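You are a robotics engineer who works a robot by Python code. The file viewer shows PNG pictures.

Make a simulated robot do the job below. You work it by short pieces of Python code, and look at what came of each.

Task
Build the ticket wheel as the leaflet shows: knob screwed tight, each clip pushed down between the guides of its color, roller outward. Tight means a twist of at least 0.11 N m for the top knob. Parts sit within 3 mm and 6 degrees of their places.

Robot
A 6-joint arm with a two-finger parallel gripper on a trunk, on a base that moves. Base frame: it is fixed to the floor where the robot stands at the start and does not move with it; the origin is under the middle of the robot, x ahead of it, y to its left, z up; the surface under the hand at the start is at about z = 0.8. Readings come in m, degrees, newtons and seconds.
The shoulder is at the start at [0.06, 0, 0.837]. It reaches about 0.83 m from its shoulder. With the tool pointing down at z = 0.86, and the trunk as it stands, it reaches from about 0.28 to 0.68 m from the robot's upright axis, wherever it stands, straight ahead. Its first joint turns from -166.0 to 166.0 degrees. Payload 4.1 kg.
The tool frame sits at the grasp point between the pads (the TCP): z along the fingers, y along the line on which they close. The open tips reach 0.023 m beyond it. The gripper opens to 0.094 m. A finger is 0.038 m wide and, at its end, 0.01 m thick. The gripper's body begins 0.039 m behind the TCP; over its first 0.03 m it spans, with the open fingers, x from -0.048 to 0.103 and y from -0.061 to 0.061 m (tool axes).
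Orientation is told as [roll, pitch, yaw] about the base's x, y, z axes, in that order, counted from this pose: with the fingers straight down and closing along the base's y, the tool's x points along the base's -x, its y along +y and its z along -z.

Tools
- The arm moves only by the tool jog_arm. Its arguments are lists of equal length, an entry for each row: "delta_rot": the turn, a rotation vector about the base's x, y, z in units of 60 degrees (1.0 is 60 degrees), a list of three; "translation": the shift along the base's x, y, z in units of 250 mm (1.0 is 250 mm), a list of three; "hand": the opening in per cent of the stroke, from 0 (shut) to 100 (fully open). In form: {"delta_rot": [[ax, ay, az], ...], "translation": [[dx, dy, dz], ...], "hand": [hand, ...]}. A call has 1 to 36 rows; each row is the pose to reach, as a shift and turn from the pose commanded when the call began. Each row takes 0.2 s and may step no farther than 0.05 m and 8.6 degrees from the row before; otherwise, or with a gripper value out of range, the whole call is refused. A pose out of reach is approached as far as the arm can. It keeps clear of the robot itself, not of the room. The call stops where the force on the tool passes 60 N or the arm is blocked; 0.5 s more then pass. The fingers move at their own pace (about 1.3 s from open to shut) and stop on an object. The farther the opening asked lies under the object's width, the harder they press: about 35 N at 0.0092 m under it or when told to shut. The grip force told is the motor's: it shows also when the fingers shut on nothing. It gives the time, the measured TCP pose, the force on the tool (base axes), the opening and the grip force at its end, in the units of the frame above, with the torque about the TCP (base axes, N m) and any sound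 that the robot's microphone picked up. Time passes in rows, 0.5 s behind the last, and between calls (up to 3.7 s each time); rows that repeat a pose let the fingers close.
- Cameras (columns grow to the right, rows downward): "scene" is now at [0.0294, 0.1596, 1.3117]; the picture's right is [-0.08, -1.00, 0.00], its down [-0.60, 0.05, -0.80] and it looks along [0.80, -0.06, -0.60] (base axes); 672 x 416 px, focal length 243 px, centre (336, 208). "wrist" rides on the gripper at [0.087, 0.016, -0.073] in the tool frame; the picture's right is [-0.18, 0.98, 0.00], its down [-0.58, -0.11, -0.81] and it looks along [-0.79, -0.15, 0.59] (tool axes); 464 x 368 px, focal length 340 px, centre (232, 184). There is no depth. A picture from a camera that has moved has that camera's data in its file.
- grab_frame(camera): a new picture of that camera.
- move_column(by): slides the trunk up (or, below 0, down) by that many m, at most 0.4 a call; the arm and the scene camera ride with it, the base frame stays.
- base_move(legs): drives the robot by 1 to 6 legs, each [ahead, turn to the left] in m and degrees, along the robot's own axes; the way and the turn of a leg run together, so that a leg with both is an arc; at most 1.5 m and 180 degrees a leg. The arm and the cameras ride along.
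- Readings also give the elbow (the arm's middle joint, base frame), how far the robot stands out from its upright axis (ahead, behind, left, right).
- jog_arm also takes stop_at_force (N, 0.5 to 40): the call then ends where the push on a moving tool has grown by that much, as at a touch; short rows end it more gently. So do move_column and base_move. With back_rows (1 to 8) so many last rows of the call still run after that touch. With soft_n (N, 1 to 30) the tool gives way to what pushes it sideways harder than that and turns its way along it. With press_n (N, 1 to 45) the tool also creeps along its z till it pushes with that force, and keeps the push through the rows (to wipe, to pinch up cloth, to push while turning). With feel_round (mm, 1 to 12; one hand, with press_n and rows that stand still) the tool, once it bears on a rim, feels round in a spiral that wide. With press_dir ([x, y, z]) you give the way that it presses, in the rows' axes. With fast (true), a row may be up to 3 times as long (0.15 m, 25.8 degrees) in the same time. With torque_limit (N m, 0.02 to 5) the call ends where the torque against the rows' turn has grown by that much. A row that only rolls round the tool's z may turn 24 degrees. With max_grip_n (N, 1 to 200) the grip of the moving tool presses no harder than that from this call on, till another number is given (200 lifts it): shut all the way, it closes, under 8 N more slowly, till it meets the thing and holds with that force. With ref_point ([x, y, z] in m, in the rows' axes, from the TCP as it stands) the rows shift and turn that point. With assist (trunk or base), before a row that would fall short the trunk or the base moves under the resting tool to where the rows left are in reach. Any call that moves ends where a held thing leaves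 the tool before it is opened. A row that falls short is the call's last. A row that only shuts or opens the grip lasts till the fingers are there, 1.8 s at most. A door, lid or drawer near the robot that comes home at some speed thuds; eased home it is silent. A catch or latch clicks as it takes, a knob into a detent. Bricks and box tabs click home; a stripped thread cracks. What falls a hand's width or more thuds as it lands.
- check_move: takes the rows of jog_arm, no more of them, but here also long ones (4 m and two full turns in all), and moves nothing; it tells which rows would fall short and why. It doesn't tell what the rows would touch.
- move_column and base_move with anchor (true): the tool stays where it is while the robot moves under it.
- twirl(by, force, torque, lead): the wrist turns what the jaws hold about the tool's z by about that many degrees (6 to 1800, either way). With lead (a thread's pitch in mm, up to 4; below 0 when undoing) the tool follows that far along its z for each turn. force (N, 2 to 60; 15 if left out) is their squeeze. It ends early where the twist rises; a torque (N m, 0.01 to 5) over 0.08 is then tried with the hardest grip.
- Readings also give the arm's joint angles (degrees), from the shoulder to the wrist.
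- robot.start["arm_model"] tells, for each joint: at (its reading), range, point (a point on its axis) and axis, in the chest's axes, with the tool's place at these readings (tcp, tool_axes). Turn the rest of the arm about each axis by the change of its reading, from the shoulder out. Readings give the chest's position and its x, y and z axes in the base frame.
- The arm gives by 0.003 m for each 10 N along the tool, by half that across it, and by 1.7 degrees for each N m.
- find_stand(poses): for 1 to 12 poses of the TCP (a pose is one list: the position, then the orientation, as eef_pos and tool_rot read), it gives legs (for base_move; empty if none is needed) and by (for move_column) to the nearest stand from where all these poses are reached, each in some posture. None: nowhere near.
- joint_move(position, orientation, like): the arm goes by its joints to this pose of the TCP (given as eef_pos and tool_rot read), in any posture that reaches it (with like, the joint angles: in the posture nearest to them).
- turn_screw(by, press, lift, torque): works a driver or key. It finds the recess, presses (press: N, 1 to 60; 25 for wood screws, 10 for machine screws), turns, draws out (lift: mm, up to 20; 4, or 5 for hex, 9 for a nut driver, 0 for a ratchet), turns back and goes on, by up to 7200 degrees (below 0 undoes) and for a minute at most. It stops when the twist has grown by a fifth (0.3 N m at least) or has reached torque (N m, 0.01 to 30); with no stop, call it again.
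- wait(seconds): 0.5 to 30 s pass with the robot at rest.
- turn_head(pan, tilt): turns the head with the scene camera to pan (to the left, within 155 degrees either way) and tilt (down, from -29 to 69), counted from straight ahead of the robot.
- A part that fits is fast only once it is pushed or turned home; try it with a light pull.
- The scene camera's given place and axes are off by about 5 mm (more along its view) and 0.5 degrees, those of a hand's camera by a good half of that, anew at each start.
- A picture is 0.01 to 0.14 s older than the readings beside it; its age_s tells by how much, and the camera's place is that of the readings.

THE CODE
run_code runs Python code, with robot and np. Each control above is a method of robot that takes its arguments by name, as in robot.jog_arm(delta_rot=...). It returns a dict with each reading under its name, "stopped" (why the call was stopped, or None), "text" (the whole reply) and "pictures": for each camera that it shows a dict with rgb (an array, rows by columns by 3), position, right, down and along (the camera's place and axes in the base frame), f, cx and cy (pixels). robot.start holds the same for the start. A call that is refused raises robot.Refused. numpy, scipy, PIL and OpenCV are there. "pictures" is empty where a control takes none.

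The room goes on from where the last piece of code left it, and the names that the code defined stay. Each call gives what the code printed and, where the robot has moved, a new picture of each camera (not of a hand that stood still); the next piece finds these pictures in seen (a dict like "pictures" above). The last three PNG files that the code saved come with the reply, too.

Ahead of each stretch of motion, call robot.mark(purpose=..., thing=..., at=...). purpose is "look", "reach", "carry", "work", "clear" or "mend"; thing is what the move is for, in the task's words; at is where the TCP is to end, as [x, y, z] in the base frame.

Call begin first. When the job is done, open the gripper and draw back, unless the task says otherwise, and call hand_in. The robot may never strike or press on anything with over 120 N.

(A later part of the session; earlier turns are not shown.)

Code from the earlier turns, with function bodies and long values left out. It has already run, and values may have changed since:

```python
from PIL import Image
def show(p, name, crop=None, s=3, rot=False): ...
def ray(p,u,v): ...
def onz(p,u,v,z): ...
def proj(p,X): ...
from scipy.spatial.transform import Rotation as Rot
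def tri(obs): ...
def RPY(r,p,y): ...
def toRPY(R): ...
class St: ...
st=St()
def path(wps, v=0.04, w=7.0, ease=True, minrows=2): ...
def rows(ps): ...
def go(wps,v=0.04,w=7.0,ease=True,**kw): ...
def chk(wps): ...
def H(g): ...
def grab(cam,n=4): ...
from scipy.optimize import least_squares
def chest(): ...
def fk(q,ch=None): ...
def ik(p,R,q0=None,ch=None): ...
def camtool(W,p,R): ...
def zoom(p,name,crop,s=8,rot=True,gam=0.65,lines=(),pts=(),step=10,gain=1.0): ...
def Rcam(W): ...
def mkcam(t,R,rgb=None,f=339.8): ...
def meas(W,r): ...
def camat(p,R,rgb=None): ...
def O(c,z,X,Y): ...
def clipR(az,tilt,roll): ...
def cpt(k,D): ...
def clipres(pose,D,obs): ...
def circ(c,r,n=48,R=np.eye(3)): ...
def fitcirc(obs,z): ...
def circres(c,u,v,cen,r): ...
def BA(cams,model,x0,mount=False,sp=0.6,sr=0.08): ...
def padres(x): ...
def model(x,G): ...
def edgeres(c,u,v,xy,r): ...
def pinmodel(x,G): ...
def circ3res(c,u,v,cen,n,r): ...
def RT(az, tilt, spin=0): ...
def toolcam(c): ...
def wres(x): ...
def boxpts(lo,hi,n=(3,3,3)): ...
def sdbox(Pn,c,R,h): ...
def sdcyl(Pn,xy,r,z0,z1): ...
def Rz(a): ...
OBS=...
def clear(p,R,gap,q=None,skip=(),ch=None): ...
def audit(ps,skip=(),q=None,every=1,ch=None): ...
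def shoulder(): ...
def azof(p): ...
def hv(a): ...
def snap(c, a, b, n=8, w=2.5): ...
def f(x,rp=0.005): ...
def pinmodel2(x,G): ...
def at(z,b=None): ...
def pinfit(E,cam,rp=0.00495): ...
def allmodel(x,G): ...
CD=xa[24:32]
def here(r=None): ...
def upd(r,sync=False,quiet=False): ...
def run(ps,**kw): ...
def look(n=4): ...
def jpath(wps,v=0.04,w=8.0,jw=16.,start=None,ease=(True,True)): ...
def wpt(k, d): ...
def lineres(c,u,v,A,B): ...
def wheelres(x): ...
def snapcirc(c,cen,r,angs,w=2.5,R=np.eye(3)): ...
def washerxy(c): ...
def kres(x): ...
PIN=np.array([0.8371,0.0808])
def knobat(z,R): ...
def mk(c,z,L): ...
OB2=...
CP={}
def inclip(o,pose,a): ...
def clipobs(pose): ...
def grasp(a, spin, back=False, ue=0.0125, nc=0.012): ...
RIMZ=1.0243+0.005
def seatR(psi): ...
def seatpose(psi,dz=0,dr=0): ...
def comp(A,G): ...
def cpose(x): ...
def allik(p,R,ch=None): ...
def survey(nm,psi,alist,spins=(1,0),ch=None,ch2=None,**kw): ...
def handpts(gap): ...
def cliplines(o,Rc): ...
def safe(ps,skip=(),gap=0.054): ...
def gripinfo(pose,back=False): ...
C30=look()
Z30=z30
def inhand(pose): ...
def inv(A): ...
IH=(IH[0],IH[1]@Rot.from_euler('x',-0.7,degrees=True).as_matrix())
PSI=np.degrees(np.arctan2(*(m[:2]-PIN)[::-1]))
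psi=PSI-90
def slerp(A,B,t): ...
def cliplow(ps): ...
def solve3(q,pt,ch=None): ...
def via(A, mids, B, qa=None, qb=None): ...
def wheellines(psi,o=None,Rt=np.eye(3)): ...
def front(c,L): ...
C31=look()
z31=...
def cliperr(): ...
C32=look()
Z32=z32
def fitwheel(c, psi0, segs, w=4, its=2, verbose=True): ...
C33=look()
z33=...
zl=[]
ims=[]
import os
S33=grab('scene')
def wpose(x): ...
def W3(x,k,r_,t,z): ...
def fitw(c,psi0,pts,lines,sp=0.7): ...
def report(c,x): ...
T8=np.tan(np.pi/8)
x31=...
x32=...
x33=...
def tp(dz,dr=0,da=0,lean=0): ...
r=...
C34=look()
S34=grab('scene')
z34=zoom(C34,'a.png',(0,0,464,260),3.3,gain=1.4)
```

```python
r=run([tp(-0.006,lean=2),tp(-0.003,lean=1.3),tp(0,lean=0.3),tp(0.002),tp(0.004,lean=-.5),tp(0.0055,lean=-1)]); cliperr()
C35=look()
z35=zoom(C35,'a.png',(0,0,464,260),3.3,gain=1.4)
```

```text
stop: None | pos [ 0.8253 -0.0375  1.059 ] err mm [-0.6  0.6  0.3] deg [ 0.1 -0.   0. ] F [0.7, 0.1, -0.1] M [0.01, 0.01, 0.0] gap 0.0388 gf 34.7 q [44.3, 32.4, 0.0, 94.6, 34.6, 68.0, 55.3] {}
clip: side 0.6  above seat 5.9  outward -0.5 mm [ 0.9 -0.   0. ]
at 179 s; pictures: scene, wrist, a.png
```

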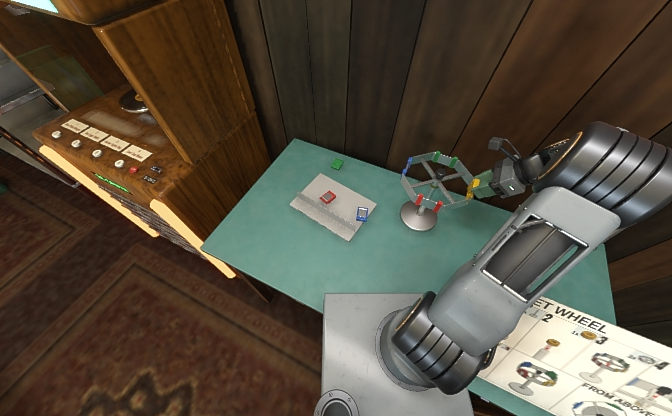

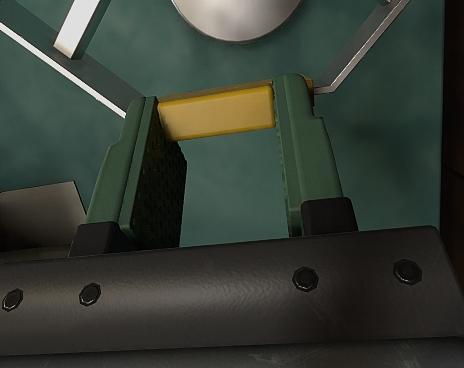

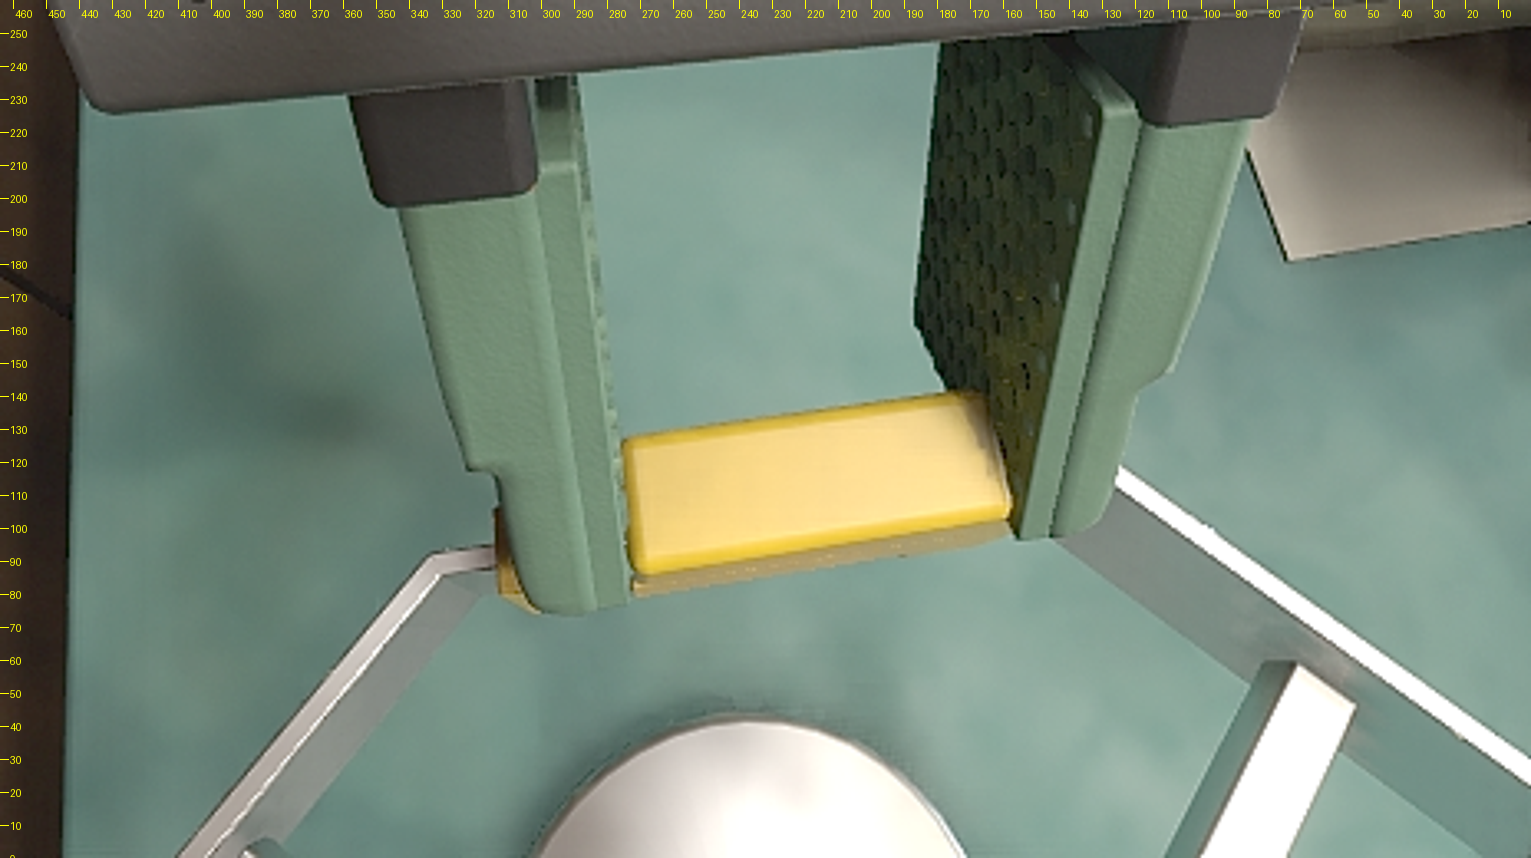

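```python
Z34,Z35=z34,z35
h=H(0.047)
r=run([tp(0.004),tp(0.003)]); r=run([tp(0.003)[:2]+(h,)]); cliperr()
C36=look(8)
z36=zoom(C36,'a.png',(0,0,464,260),3.3,gain=1.4)
z36b=zoom(C36,'b.png',(130,55,350,160),7,gain=1.4)
z35b=zoom(C35,'c.png',(130,55,350,160),7,gain=1.4)
```

```text
stop: None | pos [ 0.8252 -0.0392  1.056 ] err mm [-0.6 -0.4  0.1] deg [-0.1  0.1 -0. ] F [-0.4, 0.2, -0.1] M [0.02, 0.01, 0.03] gap 0.0388 gf 35.0 q [44.7, 33.1, 0.0, 94.3, 35.3, 68.4, 54.6] {}
stop: None | pos [ 0.8253 -0.0395  1.0554] err mm [-0.5 -0.7 -0.4] deg [-0.1  0.  -0.1] F [0.1, -0.2, -0.1] M [0.04, 0.0, 0.01] gap 0.0469 gf 0.0 q [44.8, 33.2, 0.0, 94.2, 35.3, 68.5, 54.6] {'mean force': [-0.07, 0.01, -0.09]}
clip: side 0.4  above seat 2.6  outward 0.8 mm [ 0.1  0.1 -0. ]
at 180 s; pictures: scene, wrist, a.png, b.png, c.png
```

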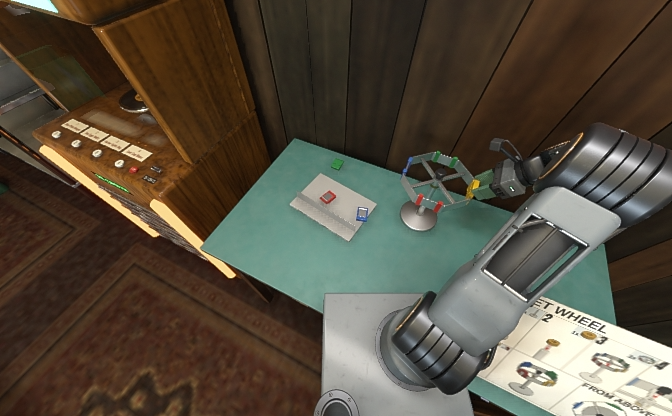

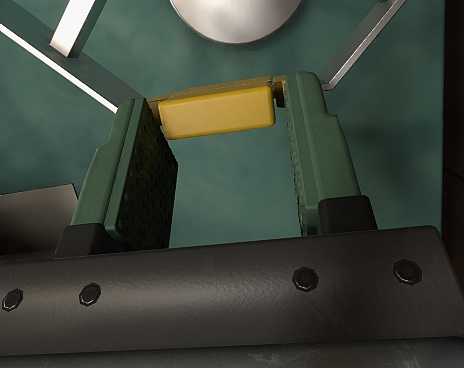

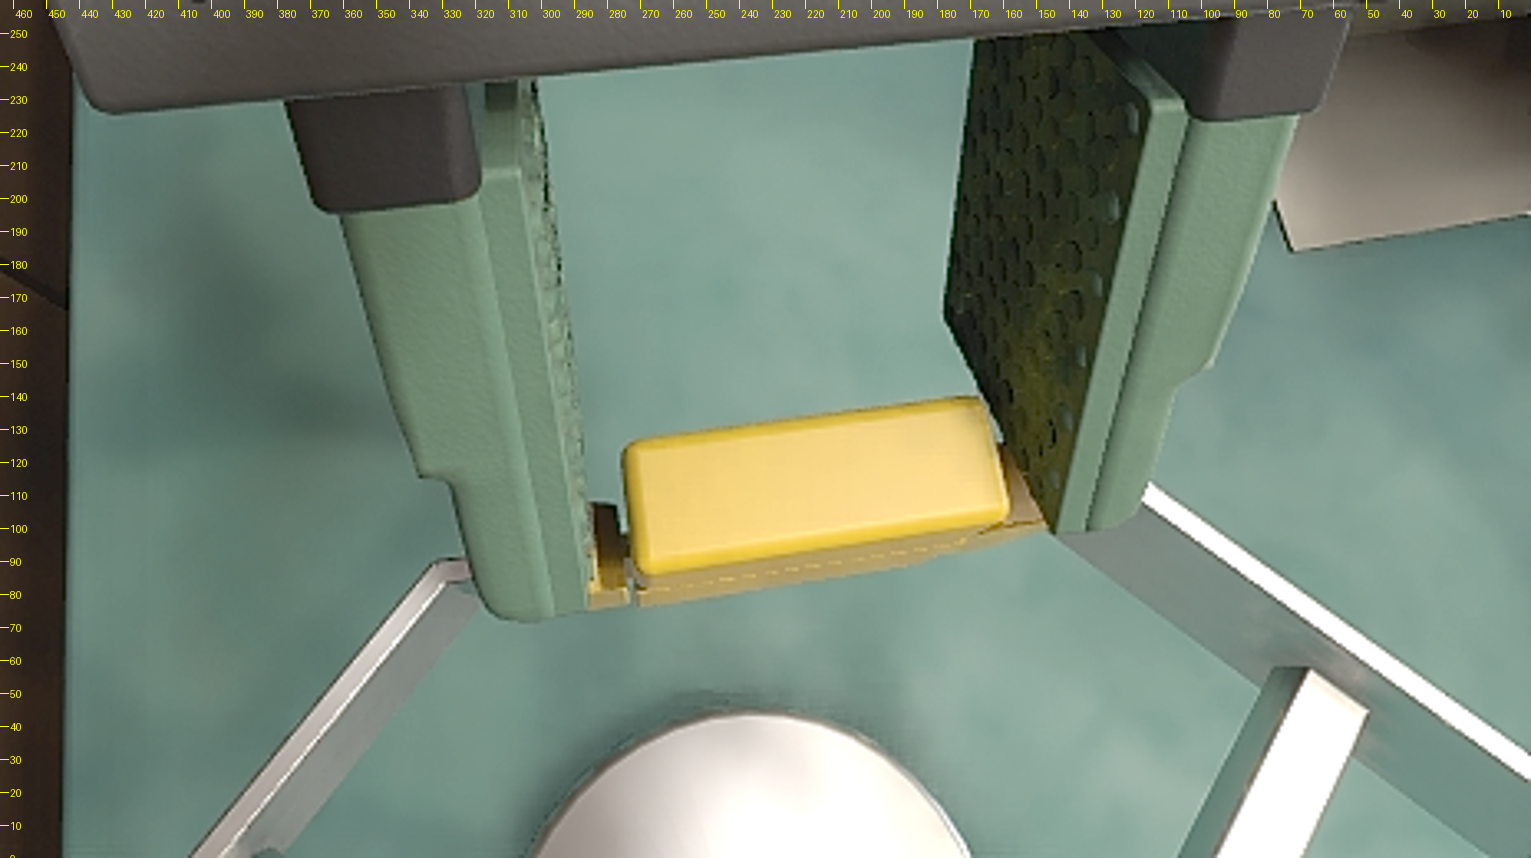

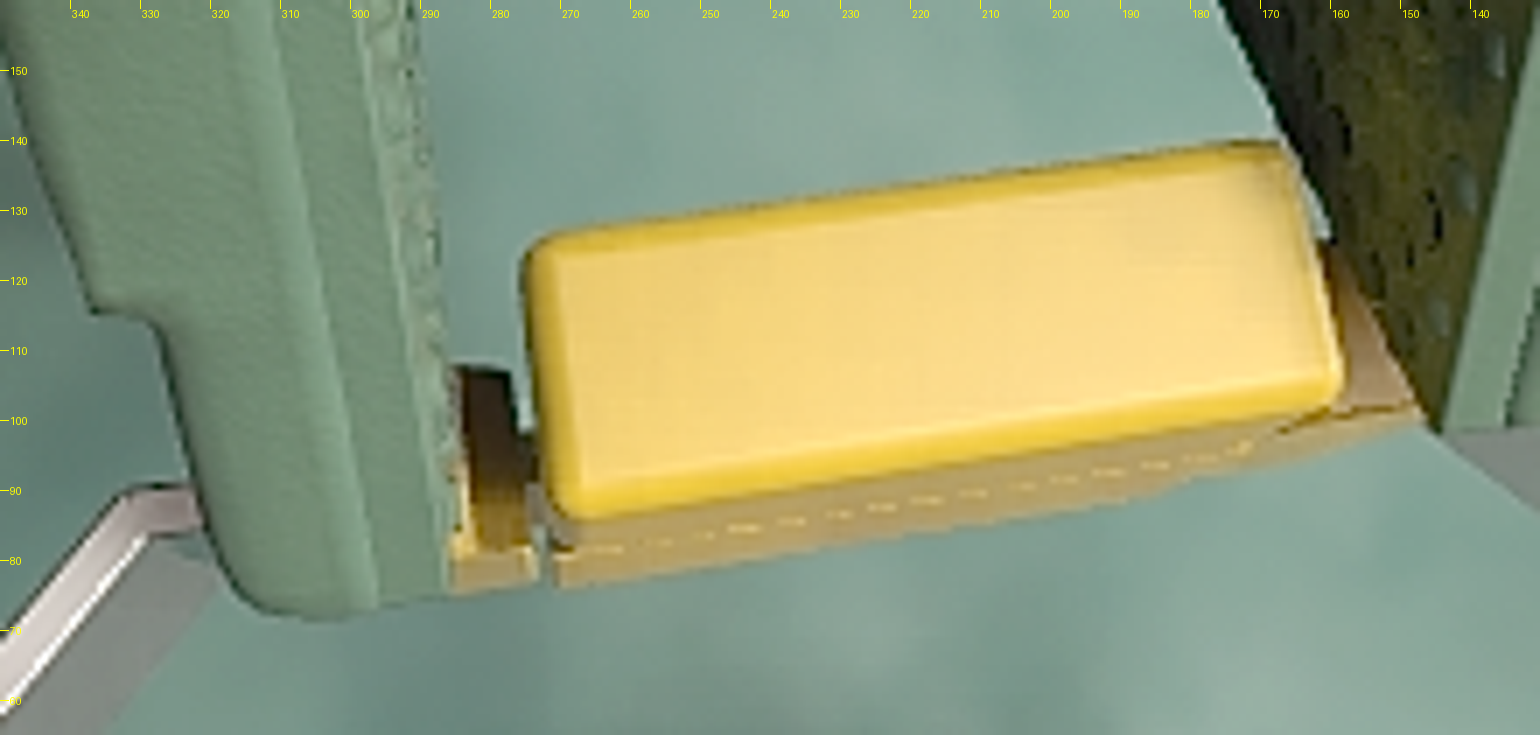

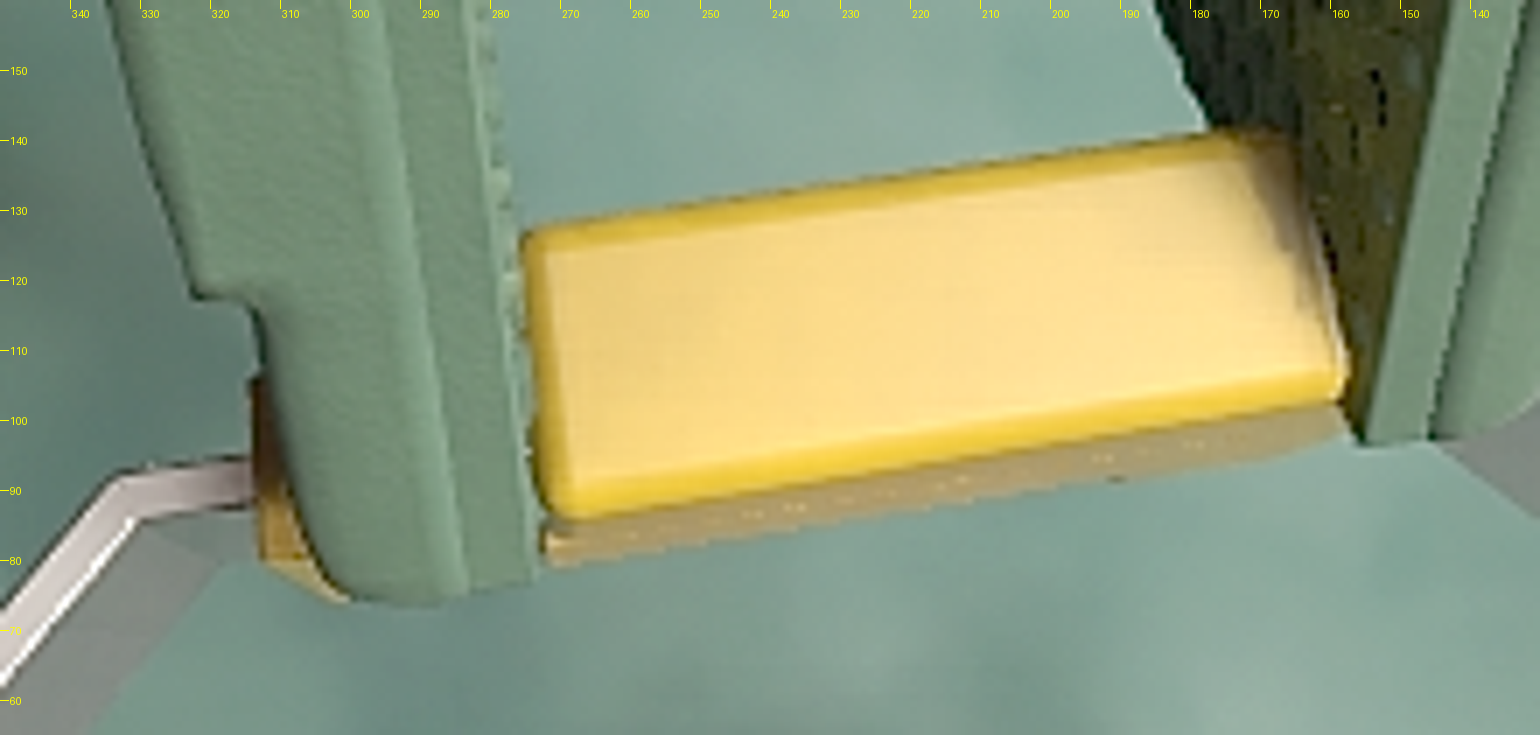

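```python
Z36=z36
x36=fitw(C36,psi,[((0,98.5,98.5*T8,0),O(C36,z36b,150,538)),((0,101.5,101.5*T8,0),O(C36,z36b,126,487)),((-1,98.5,4.5,-13.7),O(C36,Z36,1310,668)),((-1,98.5,-4.5,-13.7),O(C36,Z36,1370,711)),((-1,98.5,4.5,-23.2),O(C36,Z36,1276,666))],
 [((-1,100,0),O(C36,Z36,1150,493)),((-1,100,0),O(C36,Z36,1525,765)),((1,100,0),O(C36,Z36,205,855)),((1,98.5,-34.2),O(C36,z36b,140,715)),((-1,98.5,-34.2),O(C36,Z36,1070,546)),((-1,98.5,-34.2),O(C36,Z36,1255,685))]); report(C36,x36)
IH=(IH[0]+IH[1]@[0,0.0021,0],IH[1]@Rot.from_euler('x',-1.0,degrees=True).as_matrix())
robot.mark(purpose='mend',thing='yellow clip',at=tp(0)[0].tolist())
r=run([(st.p,st.R,0)]); cliperr()
r=run([tp(z) for z in (0.005,0.014,0.026,0.038,0.045,0.047,0.045)]); e=cliperr()
def pushrows(): return [tp(z,0.0003 if z>0.028 else 0) for z in (0.041,0.037,0.033,0.029,0.025,0.021,0.016,0.011,0.006,0.002)]+[tp(-0.001,lean=.5),tp(-0.004,lean=1.6),tp(-0.007,lean=2.1),tp(-0.0095,lean=2.2),tp(-0.0115,lean=2.2)]
if abs(e[0])<1.6 and abs(e[2])<1.6:
    r=run(pushrows(),stop_at_force=17); cliperr()
C37=look(8)
z37=zoom(C37,'a.png',(0,0,464,260),3.3,gain=1.4)
```

```text
wheel [-95.91   1.18   0.95   0.25   0.21  -0.16] 0.71 1.5
 rim top in clip frame [-0.  23.6 -8.6]  guide corners z in tool [np.float64(33.4), np.float64(27.9), np.float64(34.0), np.float64(28.5)]
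stop: None | pos [ 0.8252 -0.0395  1.0553] err mm [-0.5 -0.7 -0.5] deg [-0.1  0.  -0.1] F [-0.4, -0.1, 0.0] M [0.03, 0.03, 0.0] gap 0.0386 gf 35.2 q [44.8, 33.1, 0.0, 94.3, 35.3, 68.4, 54.6] {'mean force': [0.08, -0.4, -0.21]}
clip: side 0.4  above seat 0.5  outward 0.0 mm [-0.9  0.1 -0. ]
stop: None | pos [ 0.8255 -0.0389  1.1007] err mm [-0.3 -0.2  0.6] deg [ 0.   0.1 -0. ] F [-0.2, 0.1, 1.0] M [0.0, 0.01, -0.03] gap 0.0386 gf 34.9 q [44.4, 29.0, 0.0, 92.3, 33.3, 72.9, 58.8] {}
clip: side 0.4  above seat 45.6  outward 0.2 mm [-0.   0.  -0.1]
stop: None | pos [ 0.8246 -0.0403  1.0502] err mm [-1.  -0.   7.4] deg [ 0.7 -0.3 -0.2] F [0.6, -1.5, 16.7] M [0.37, 0.05, -0.02] gap 0.0386 gf 34.6 q [45.5, 34.3, 0.0, 94.3, 37.2, 68.7, 52.7] {}
clip: side 0.7  above seat -3.8  outward -0.9 mm [-3.   0.2  0.3]
at 187 s; pictures: scene, wrist, a.png
```

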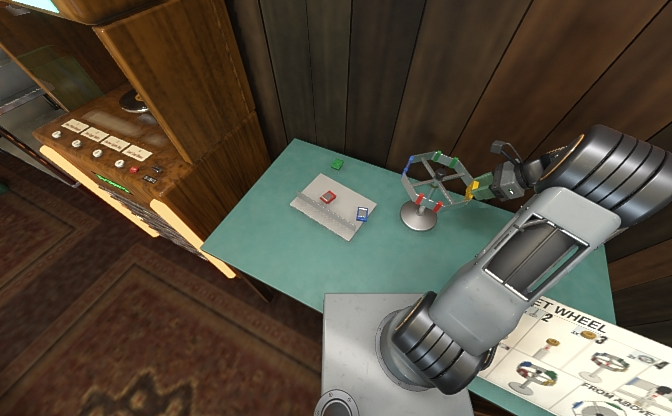

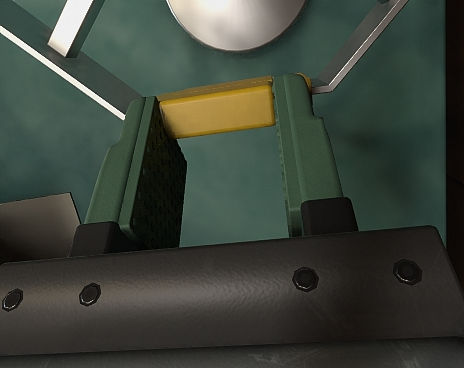

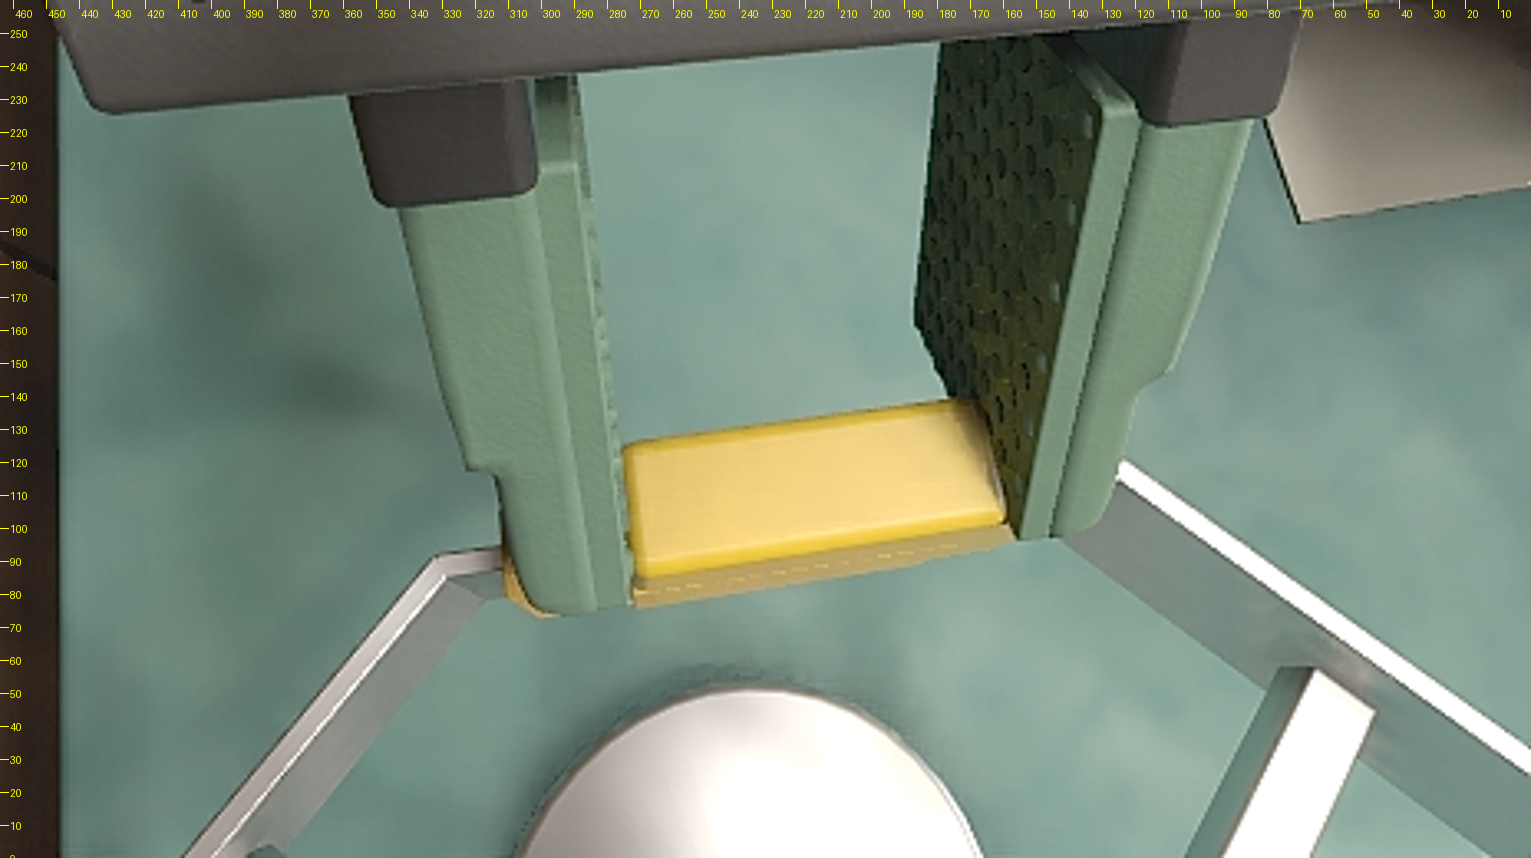

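```python
Z37=z37
robot.mark(purpose='work',thing='yellow clip',at=tp(0)[0].tolist())
r=run([tp(-0.008,lean=2.2),tp(-0.004,lean=2.1),tp(-0.0015,lean=1.2),tp(0.0005,lean=0),tp(0.002,lean=-.8),tp(0.003,lean=-1.3)]); cliperr()
C38=look(8)
z38=zoom(C38,'a.png',(0,0,464,260),3.3,gain=1.4)
S38=grab('scene'); zoom(S38,'b.png',(390,130,510,240),9,rot=False,gam=0.9)
```

```text
stop: None | pos [ 0.8255 -0.0376  1.0577] err mm [-0.4  0.2 -0.9] deg [0.1 0.3 0.1] F [0.1, -0.5, -0.1] M [0.01, -0.02, -0.05] gap 0.0386 gf 35.3 q [43.9, 32.4, 0.0, 94.5, 33.3, 67.5, 56.3] {}
clip: side 0.7  above seat 2.2  outward -0.0 mm [ 1.2 -0.1 -0.3]
at 188 s; pictures: scene, wrist, a.png, b.png
```

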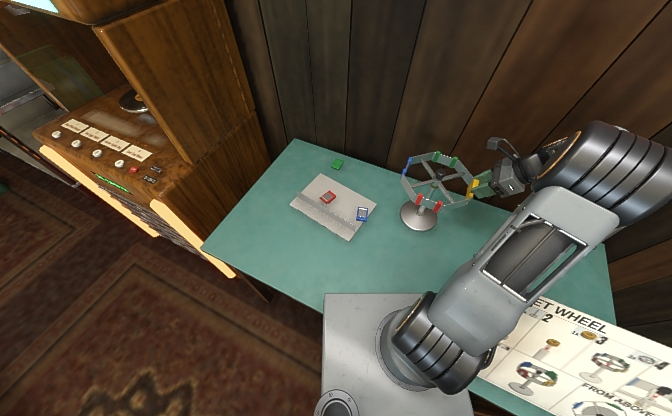

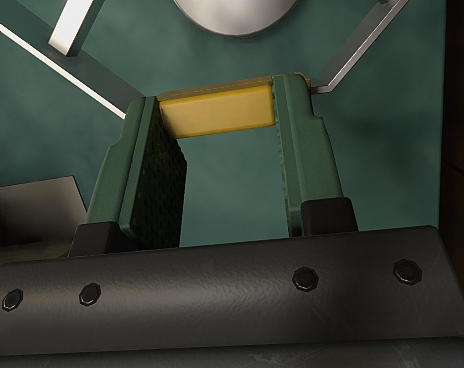

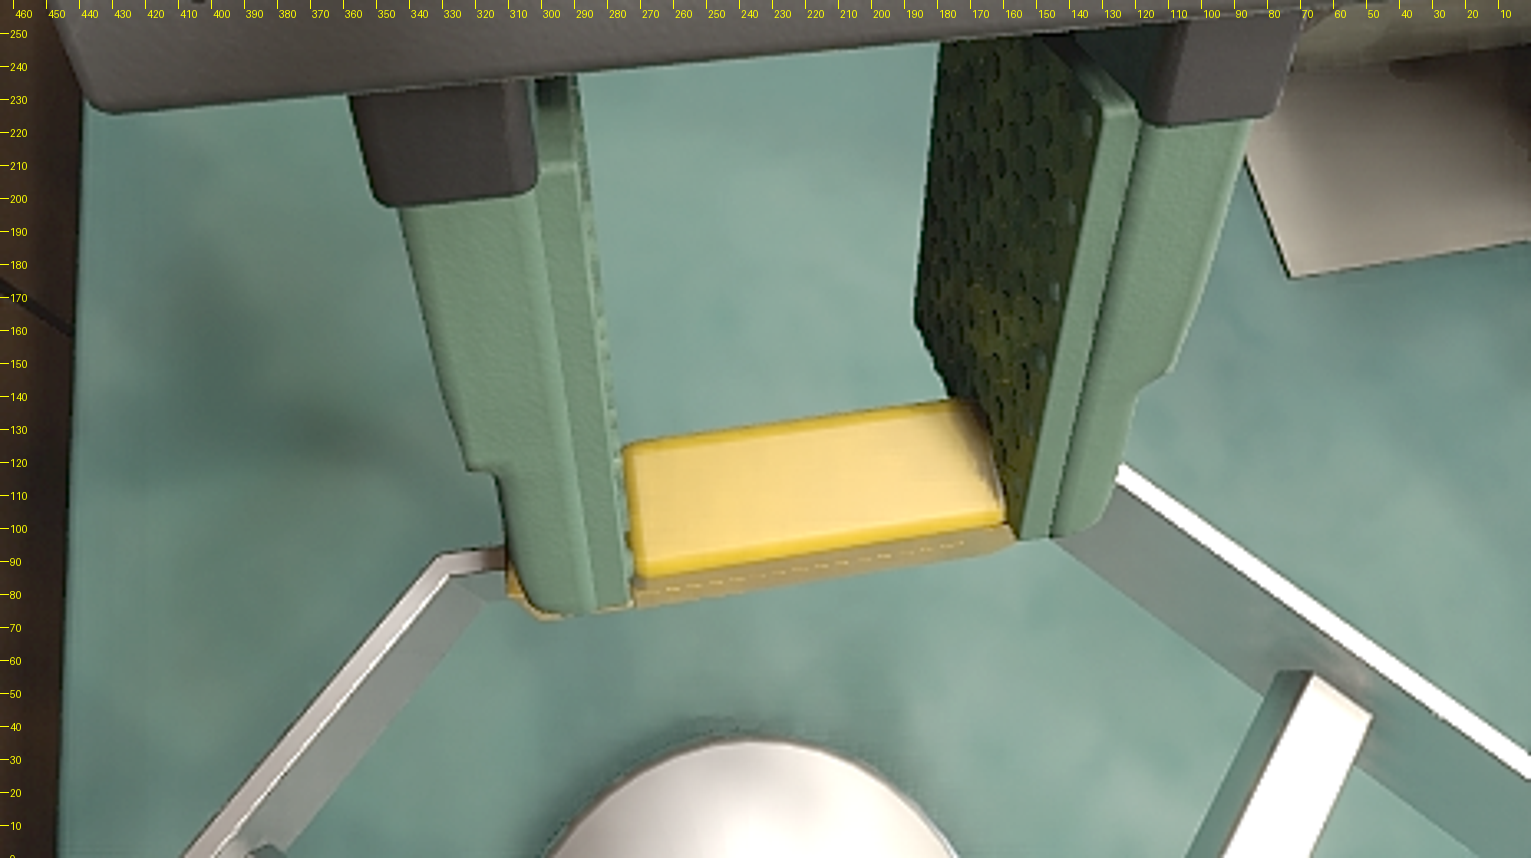

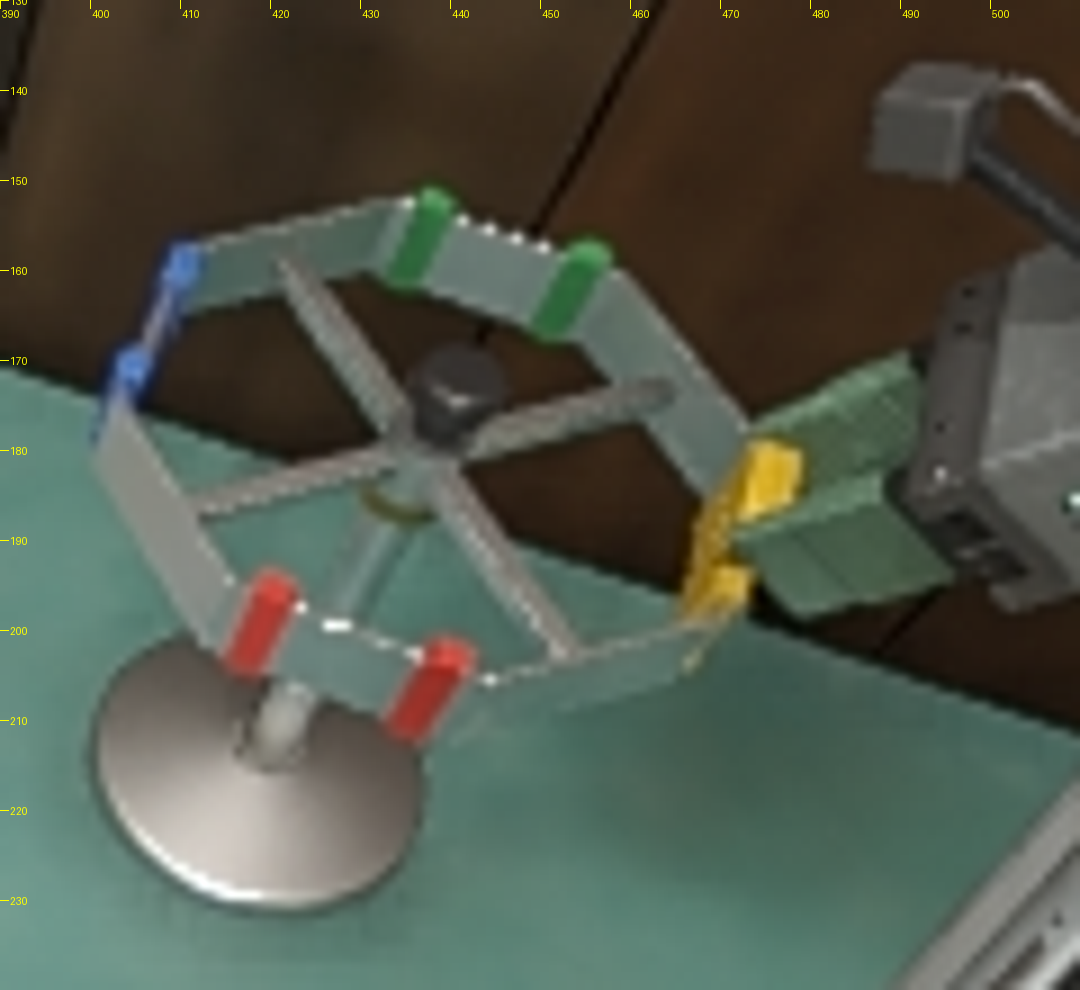

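```python
r=run([tp(0.001,lean=-.3),tp(-0.002,lean=1),tp(-0.005,lean=2),tp(-0.0065,lean=2.1),tp(-0.003,lean=1.6),tp(0.0,lean=.5)])
robot.mark(purpose='clear',thing='yellow clip',at=tp(0.04)[0].tolist())
r=run([(st.p,st.R,H(0.054))])
OB2+=mk(C30,Z30,[(('p0',-1),(410,858)),(('p0',1),(1238,938))])
s=least_squares(lambda x:np.r_[clipres(x,CD,OB2),(x[2]-825.7)*2,x[4]*2,x[5]*2],CP['blue'],loss='soft_l1'); CP['blue']=s.x; print(s.x,np.abs(s.fun).max()); OBS['blue']=clipobs(s.x)
survey('blue',PSI+90,(28,34,40,45),spins=(1,))
survey('blue',PSI+90,(15,20,25,30),spins=(0,))
```

```text
stop: None | pos [ 0.8244 -0.0383  1.0543] err mm [-1.4  0.8 -0.6] deg [ 0.1 -0.2 -0.1] F [-0.5, -0.4, -0.5] M [-0.04, -0.03, 0.0] gap 0.0386 gf 34.8 q [44.7, 32.9, 0.0, 94.8, 35.2, 67.9, 54.4] {}
stop: None | pos [ 0.8245 -0.0382  1.0544] err mm [-1.3  0.9 -0.6] deg [ 0.3 -0.1 -0.1] F [-0.4, 0.1, 0.7] M [0.0, 0.03, -0.02] gap 0.0538 gf 0.0 q [44.7, 32.9, 0.0, 94.8, 35.3, 68.0, 54.4] {'mean force': [0.22, -0.17, -0.19]}
[727.7021 274.5175 825.5316  11.816    0.4242  -0.2226] 2.206347169777729
blue spin 1 a 28 pick [[-14.0, 47.0, 123.0, -143.0, 19.0, -14.0], [-14.0, 47.0, 123.0, 37.0, -19.0, 166.0]] [(0.9, 'fingers', 'board'), (6.4, 'fingers', 'strip'), (12.6, 'body', 'strip')] 
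     place [[-10.0, 57.0, 65.0, -46.0, 102.0, 136.0], [-10.0, 57.0, 65.0, 134.0, -102.0, -44.0]] [(56.6, 'body', 'wheel'), (79.6, 'wrist', 'wheel')]
blue spin 1 a 34 pick [[-15.0, 48.0, 125.0, -148.0, 28.0, -7.0]] [(0.9, 'fingers', 'board'), (4.2, 'fingers', 'strip'), (8.6, 'body', 'strip')] 
     place [[-9.0, 54.0, 67.0, -42.0, 98.0, 136.0], [-9.0, 54.0, 67.0, 138.0, -98.0, -44.0]] [(56.9, 'body', 'wheel'), (79.9, 'wrist', 'wheel')]
blue spin 1 a 40 pick [[-17.0, 49.0, 126.0, -151.0, 37.0, -4.0]] [(0.9, 'fingers', 'board'), (2.5, 'fingers', 'strip'), (4.1, 'body', 'strip')] 
     place [[-8.0, 52.0, 69.0, -39.0, 93.0, 136.0], [-8.0, 52.0, 69.0, 141.0, -93.0, -44.0]] [(57.3, 'body', 'wheel'), (80.3, 'wrist', 'wheel')]
blue spin 1 a 45 pick [[-18.0, 51.0, 127.0, -151.0, 44.0, -1.0]] [(0.4, 'fingers', 'strip'), (0.9, 'fingers', 'board'), (2.1, 'body', 'strip')] 
     place [[-7.0, 49.0, 71.0, -36.0, 89.0, 135.0], [-7.0, 49.0, 71.0, 144.0, -89.0, -45.0]] [(57.6, 'body', 'wheel'), (80.6, 'wrist', 'wheel')]
blue spin 0 a 15 pick [[-13.0, 46.0, 119.0, -80.0, 6.0, 102.0], [-13.0, 46.0, 119.0, 100.0, -6.0, -78.0]] [(0.7, 'fingers', 'board'), (1.7, 'fingers', 'strip'), (12.7, 'fingers', 'table')] 
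     place [[-11.0, 61.0, 61.0, -55.0, 111.0, -45.0], [-11.0, 61.0, 61.0, 125.0, -111.0, 135.0]] [(56.2, 'body', 'wheel'), (80.4, 'wrist', 'wheel')]
blue spin 0 a 20 pick [[-13.0, 46.0, 120.0, 59.0, -10.0, -36.0], [-13.0, 46.0, 120.0, -121.0, 10.0, 144.0]] [(0.8, 'fingers', 'board'), (5.2, 'fingers', 'strip'), (12.8, 'fingers', 'table')] 
     place [[-11.0, 60.0, 62.0, -51.0, 108.0, -44.0], [-11.0, 60.0, 62.0, 129.0, -108.0, 136.0]] [(56.3, 'body', 'wheel'), (79.7, 'wrist', 'wheel')]
blue spin 0 a 25 pick [[-14.0, 47.0, 122.0, 42.0, -15.0, -19.0], [-14.0, 47.0, 122.0, -138.0, 15.0, 161.0]] [(0.8, 'fingers', 'board'), (6.9, 'fingers', 'strip'), (12.8, 'fingers', 'table')] 
     place [[-10.0, 58.0, 64.0, -48.0, 104.0, -44.0], [-10.0, 58.0, 64.0, 132.0, -104.0, 136.0]] [(56.5, 'body', 'wheel'), (79.6, 'wrist', 'wheel')]
blue spin 0 a 30 pick [[-15.0, 47.0, 123.0, 35.0, -22.0, -11.0], [-15.0, 47.0, 123.0, -145.0, 22.0, 169.0]] [(0.9, 'fingers', 'board'), (5.7, 'fingers', 'strip'), (11.3, 'body', 'strip')] 
     place [[-10.0, 56.0, 66.0, -45.0, 100.0, -44.0], [-10.0, 56.0, 66.0, 135.0, -100.0, 136.0]] [(56.7, 'body', 'wheel'), (79.7, 'wrist', 'wheel')]
at 191 s; pictures: scene, wrist
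```

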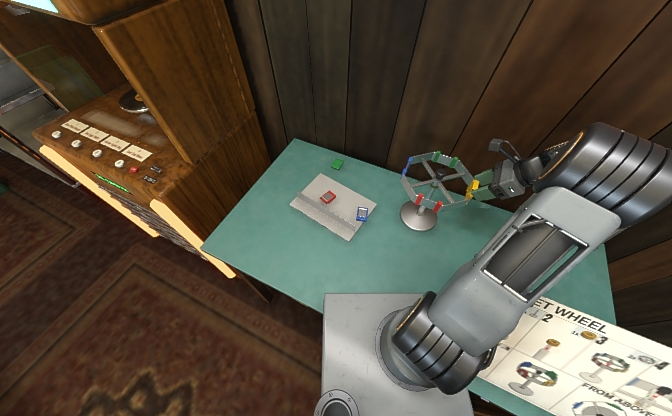

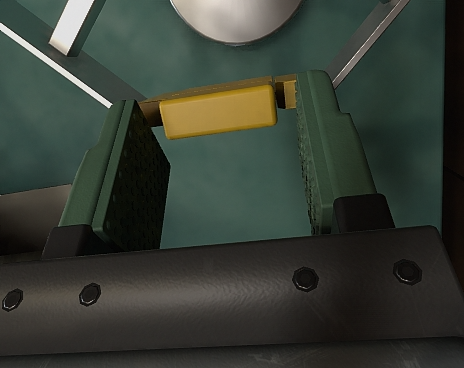

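```python
PSI=-5.9
GB=grasp(32,0,ue=0.0132,nc=0.0118); gp,gR=comp(cpose(CP['blue']),GB); h=H(0.051)
pre=gp+[0,0,0.035]; p0=st.p.copy(); qg=[-15,47,0,123,35,-22,-11]
ps=jpath(via((p0+[0,0,0.04],st.R,None),[([0.80,0.06,1.125],.22),([0.745,0.21,1.10],.5),([0.72,0.275,0.98],.82)],(pre,gR,h),qb=qg),v=0.04,w=7.5,jw=11)
if safe(ps,gap=0.052):
    robot.mark(purpose='reach',thing='blue clip',at=gp.tolist())
    r=run(ps)
    C39=look()
    z39=zoom(C39,'a.png',(100,0,340,170),6,gain=1.4,lines=cliplines(*cpose(CP['blue'])))
```

```text
20 every row is in reach [-15.  41.   0. 126.  39. -22. -15.] [14.0, 38.5, 44.9, 48.3, 49.8, 49.6, 47.7, 44.5, 40.2, 35.1, 33.4, 37.2, 46.1, 55.7, 49.0, 46.3, 49.4, 46.5, 29.8, 23.4] (23.4, 'fingers', 'strip')
stop: None | pos [0.729  0.2747 0.8808] err mm [-1.4 -0.4  2.5] deg [-0.   0.2  0.2] F [0.1, 0.4, 0.2] M [0.0, 0.02, 0.04] gap 0.0507 gf 0.1 q [-15.1, 40.4, 0.0, 126.7, 39.1, -21.2, -15.8] {}
at 195 s; pictures: scene, wrist, a.png
```

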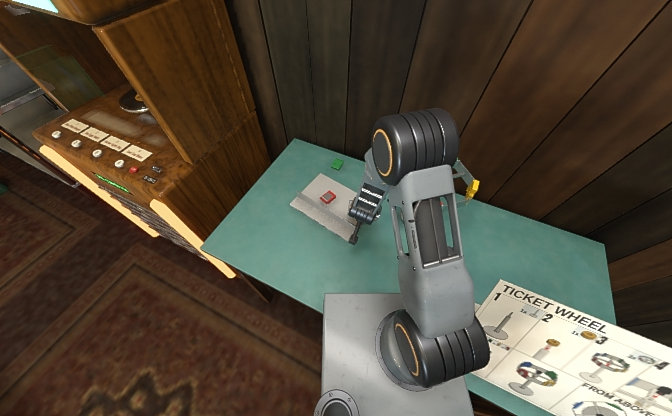

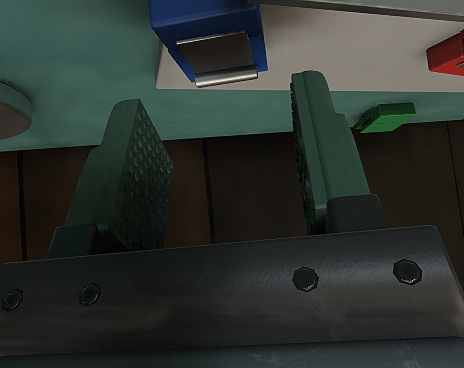

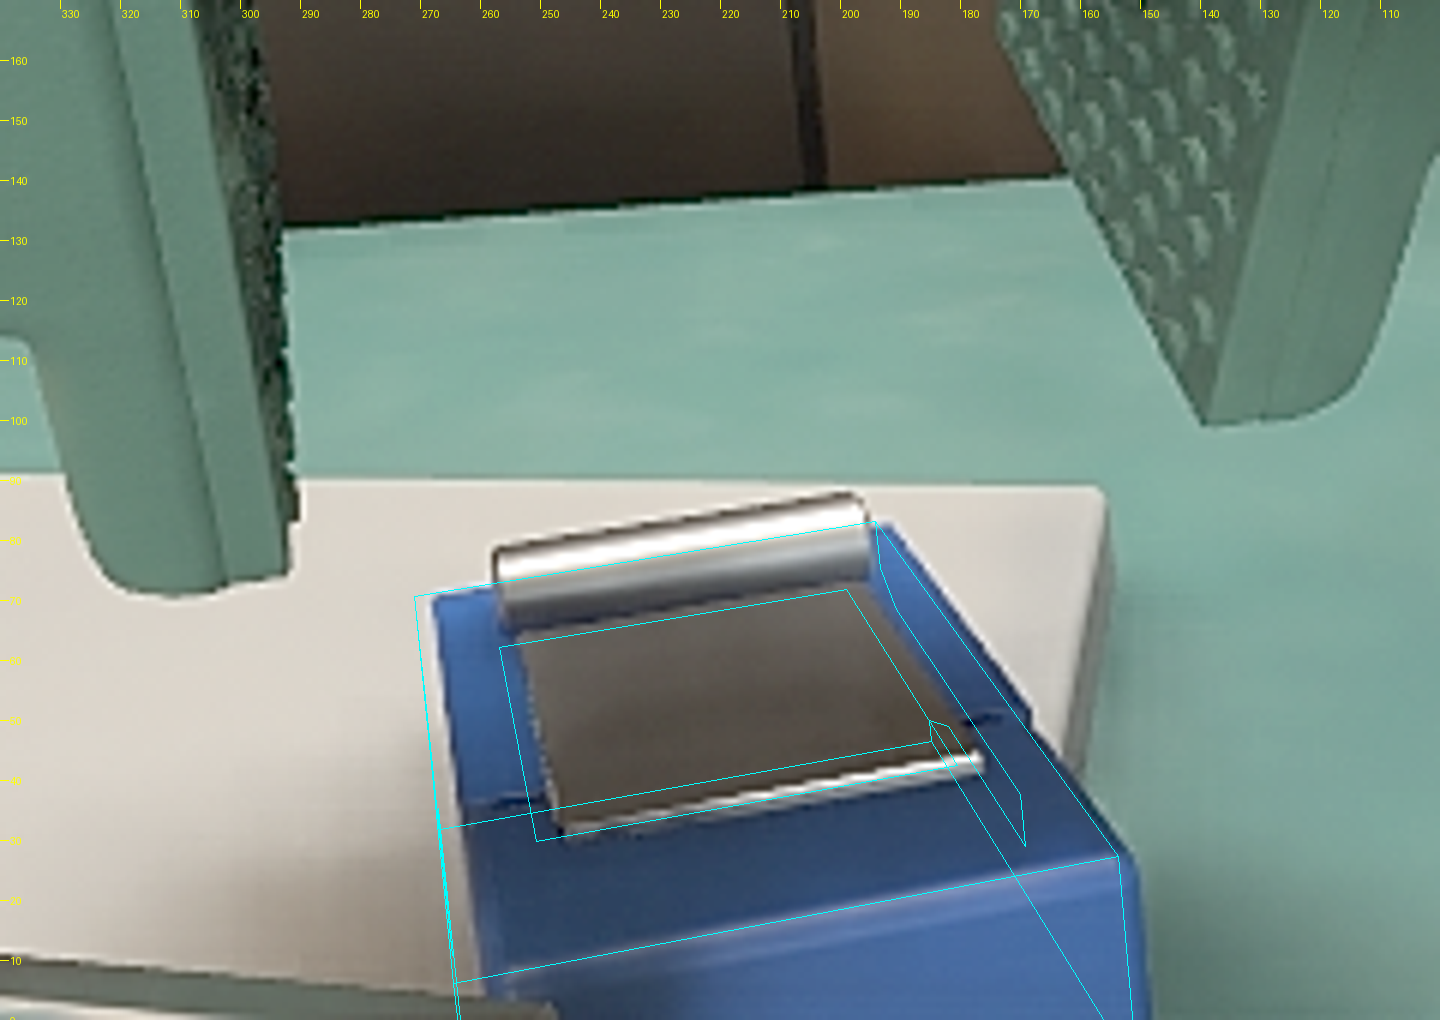

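```python
Z39=z39
CP['blue'][:3]-=1.0*gR[:,1]; gp=gp-0.001*gR[:,1]
r=run([(gp+[0,0,d],gR,h) for d in (0.029,0.021,0.014)])
r=run([(gp+[0,0,d],gR,h) for d in (0.010,0.006,0.003,0.001,0)],stop_at_force=4)
cn,ue=gripinfo(cpose(CP['blue']))
if abs(ue-0.0132)<0.002 and np.linalg.norm(r['ft_force'])<3: r=run([(st.p,st.R,0)])
C40=look()
z40=zoom(C40,'a.png',(110,20,330,180),6,gain=1.4,lines=cliplines(*cpose(CP['blue'])))
```

```text
stop: None | pos [0.7304 0.2743 0.8571] err mm [-0.2  0.1 -0.2] deg [-0.   0.2  0.2] F [-0.5, 0.9, 0.9] M [-0.01, -0.03, -0.01] gap 0.0507 gf 0.1 q [-14.8, 44.8, 0.0, 125.1, 34.7, -23.4, -11.3] {}
stop: None | pos [0.7301 0.2746 0.8435] err mm [-0.5  0.5  0.2] deg [-0.   0.2  0.2] F [0.0, 0.7, -0.1] M [0.0, -0.02, -0.01] gap 0.0507 gf 0.1 q [-14.8, 47.4, 0.0, 124.0, 32.7, -24.7, -9.1] {}
finger corner in clip [ -0.6  -1.6 -11.6] edge at guide u 12.4
stop: None | pos [0.73   0.2748 0.8435] err mm [-0.6  0.6  0.2] deg [-0.   0.2  0.2] F [0.3, -0.3, 0.5] M [0.02, -0.01, -0.01] gap 0.0388 gf 34.9 q [-14.8, 47.4, 0.0, 124.0, 32.8, -24.7, -9.2] {'mean force': [0.17, -0.14, -0.06]}
at 198 s; pictures: scene, wrist, a.png
```

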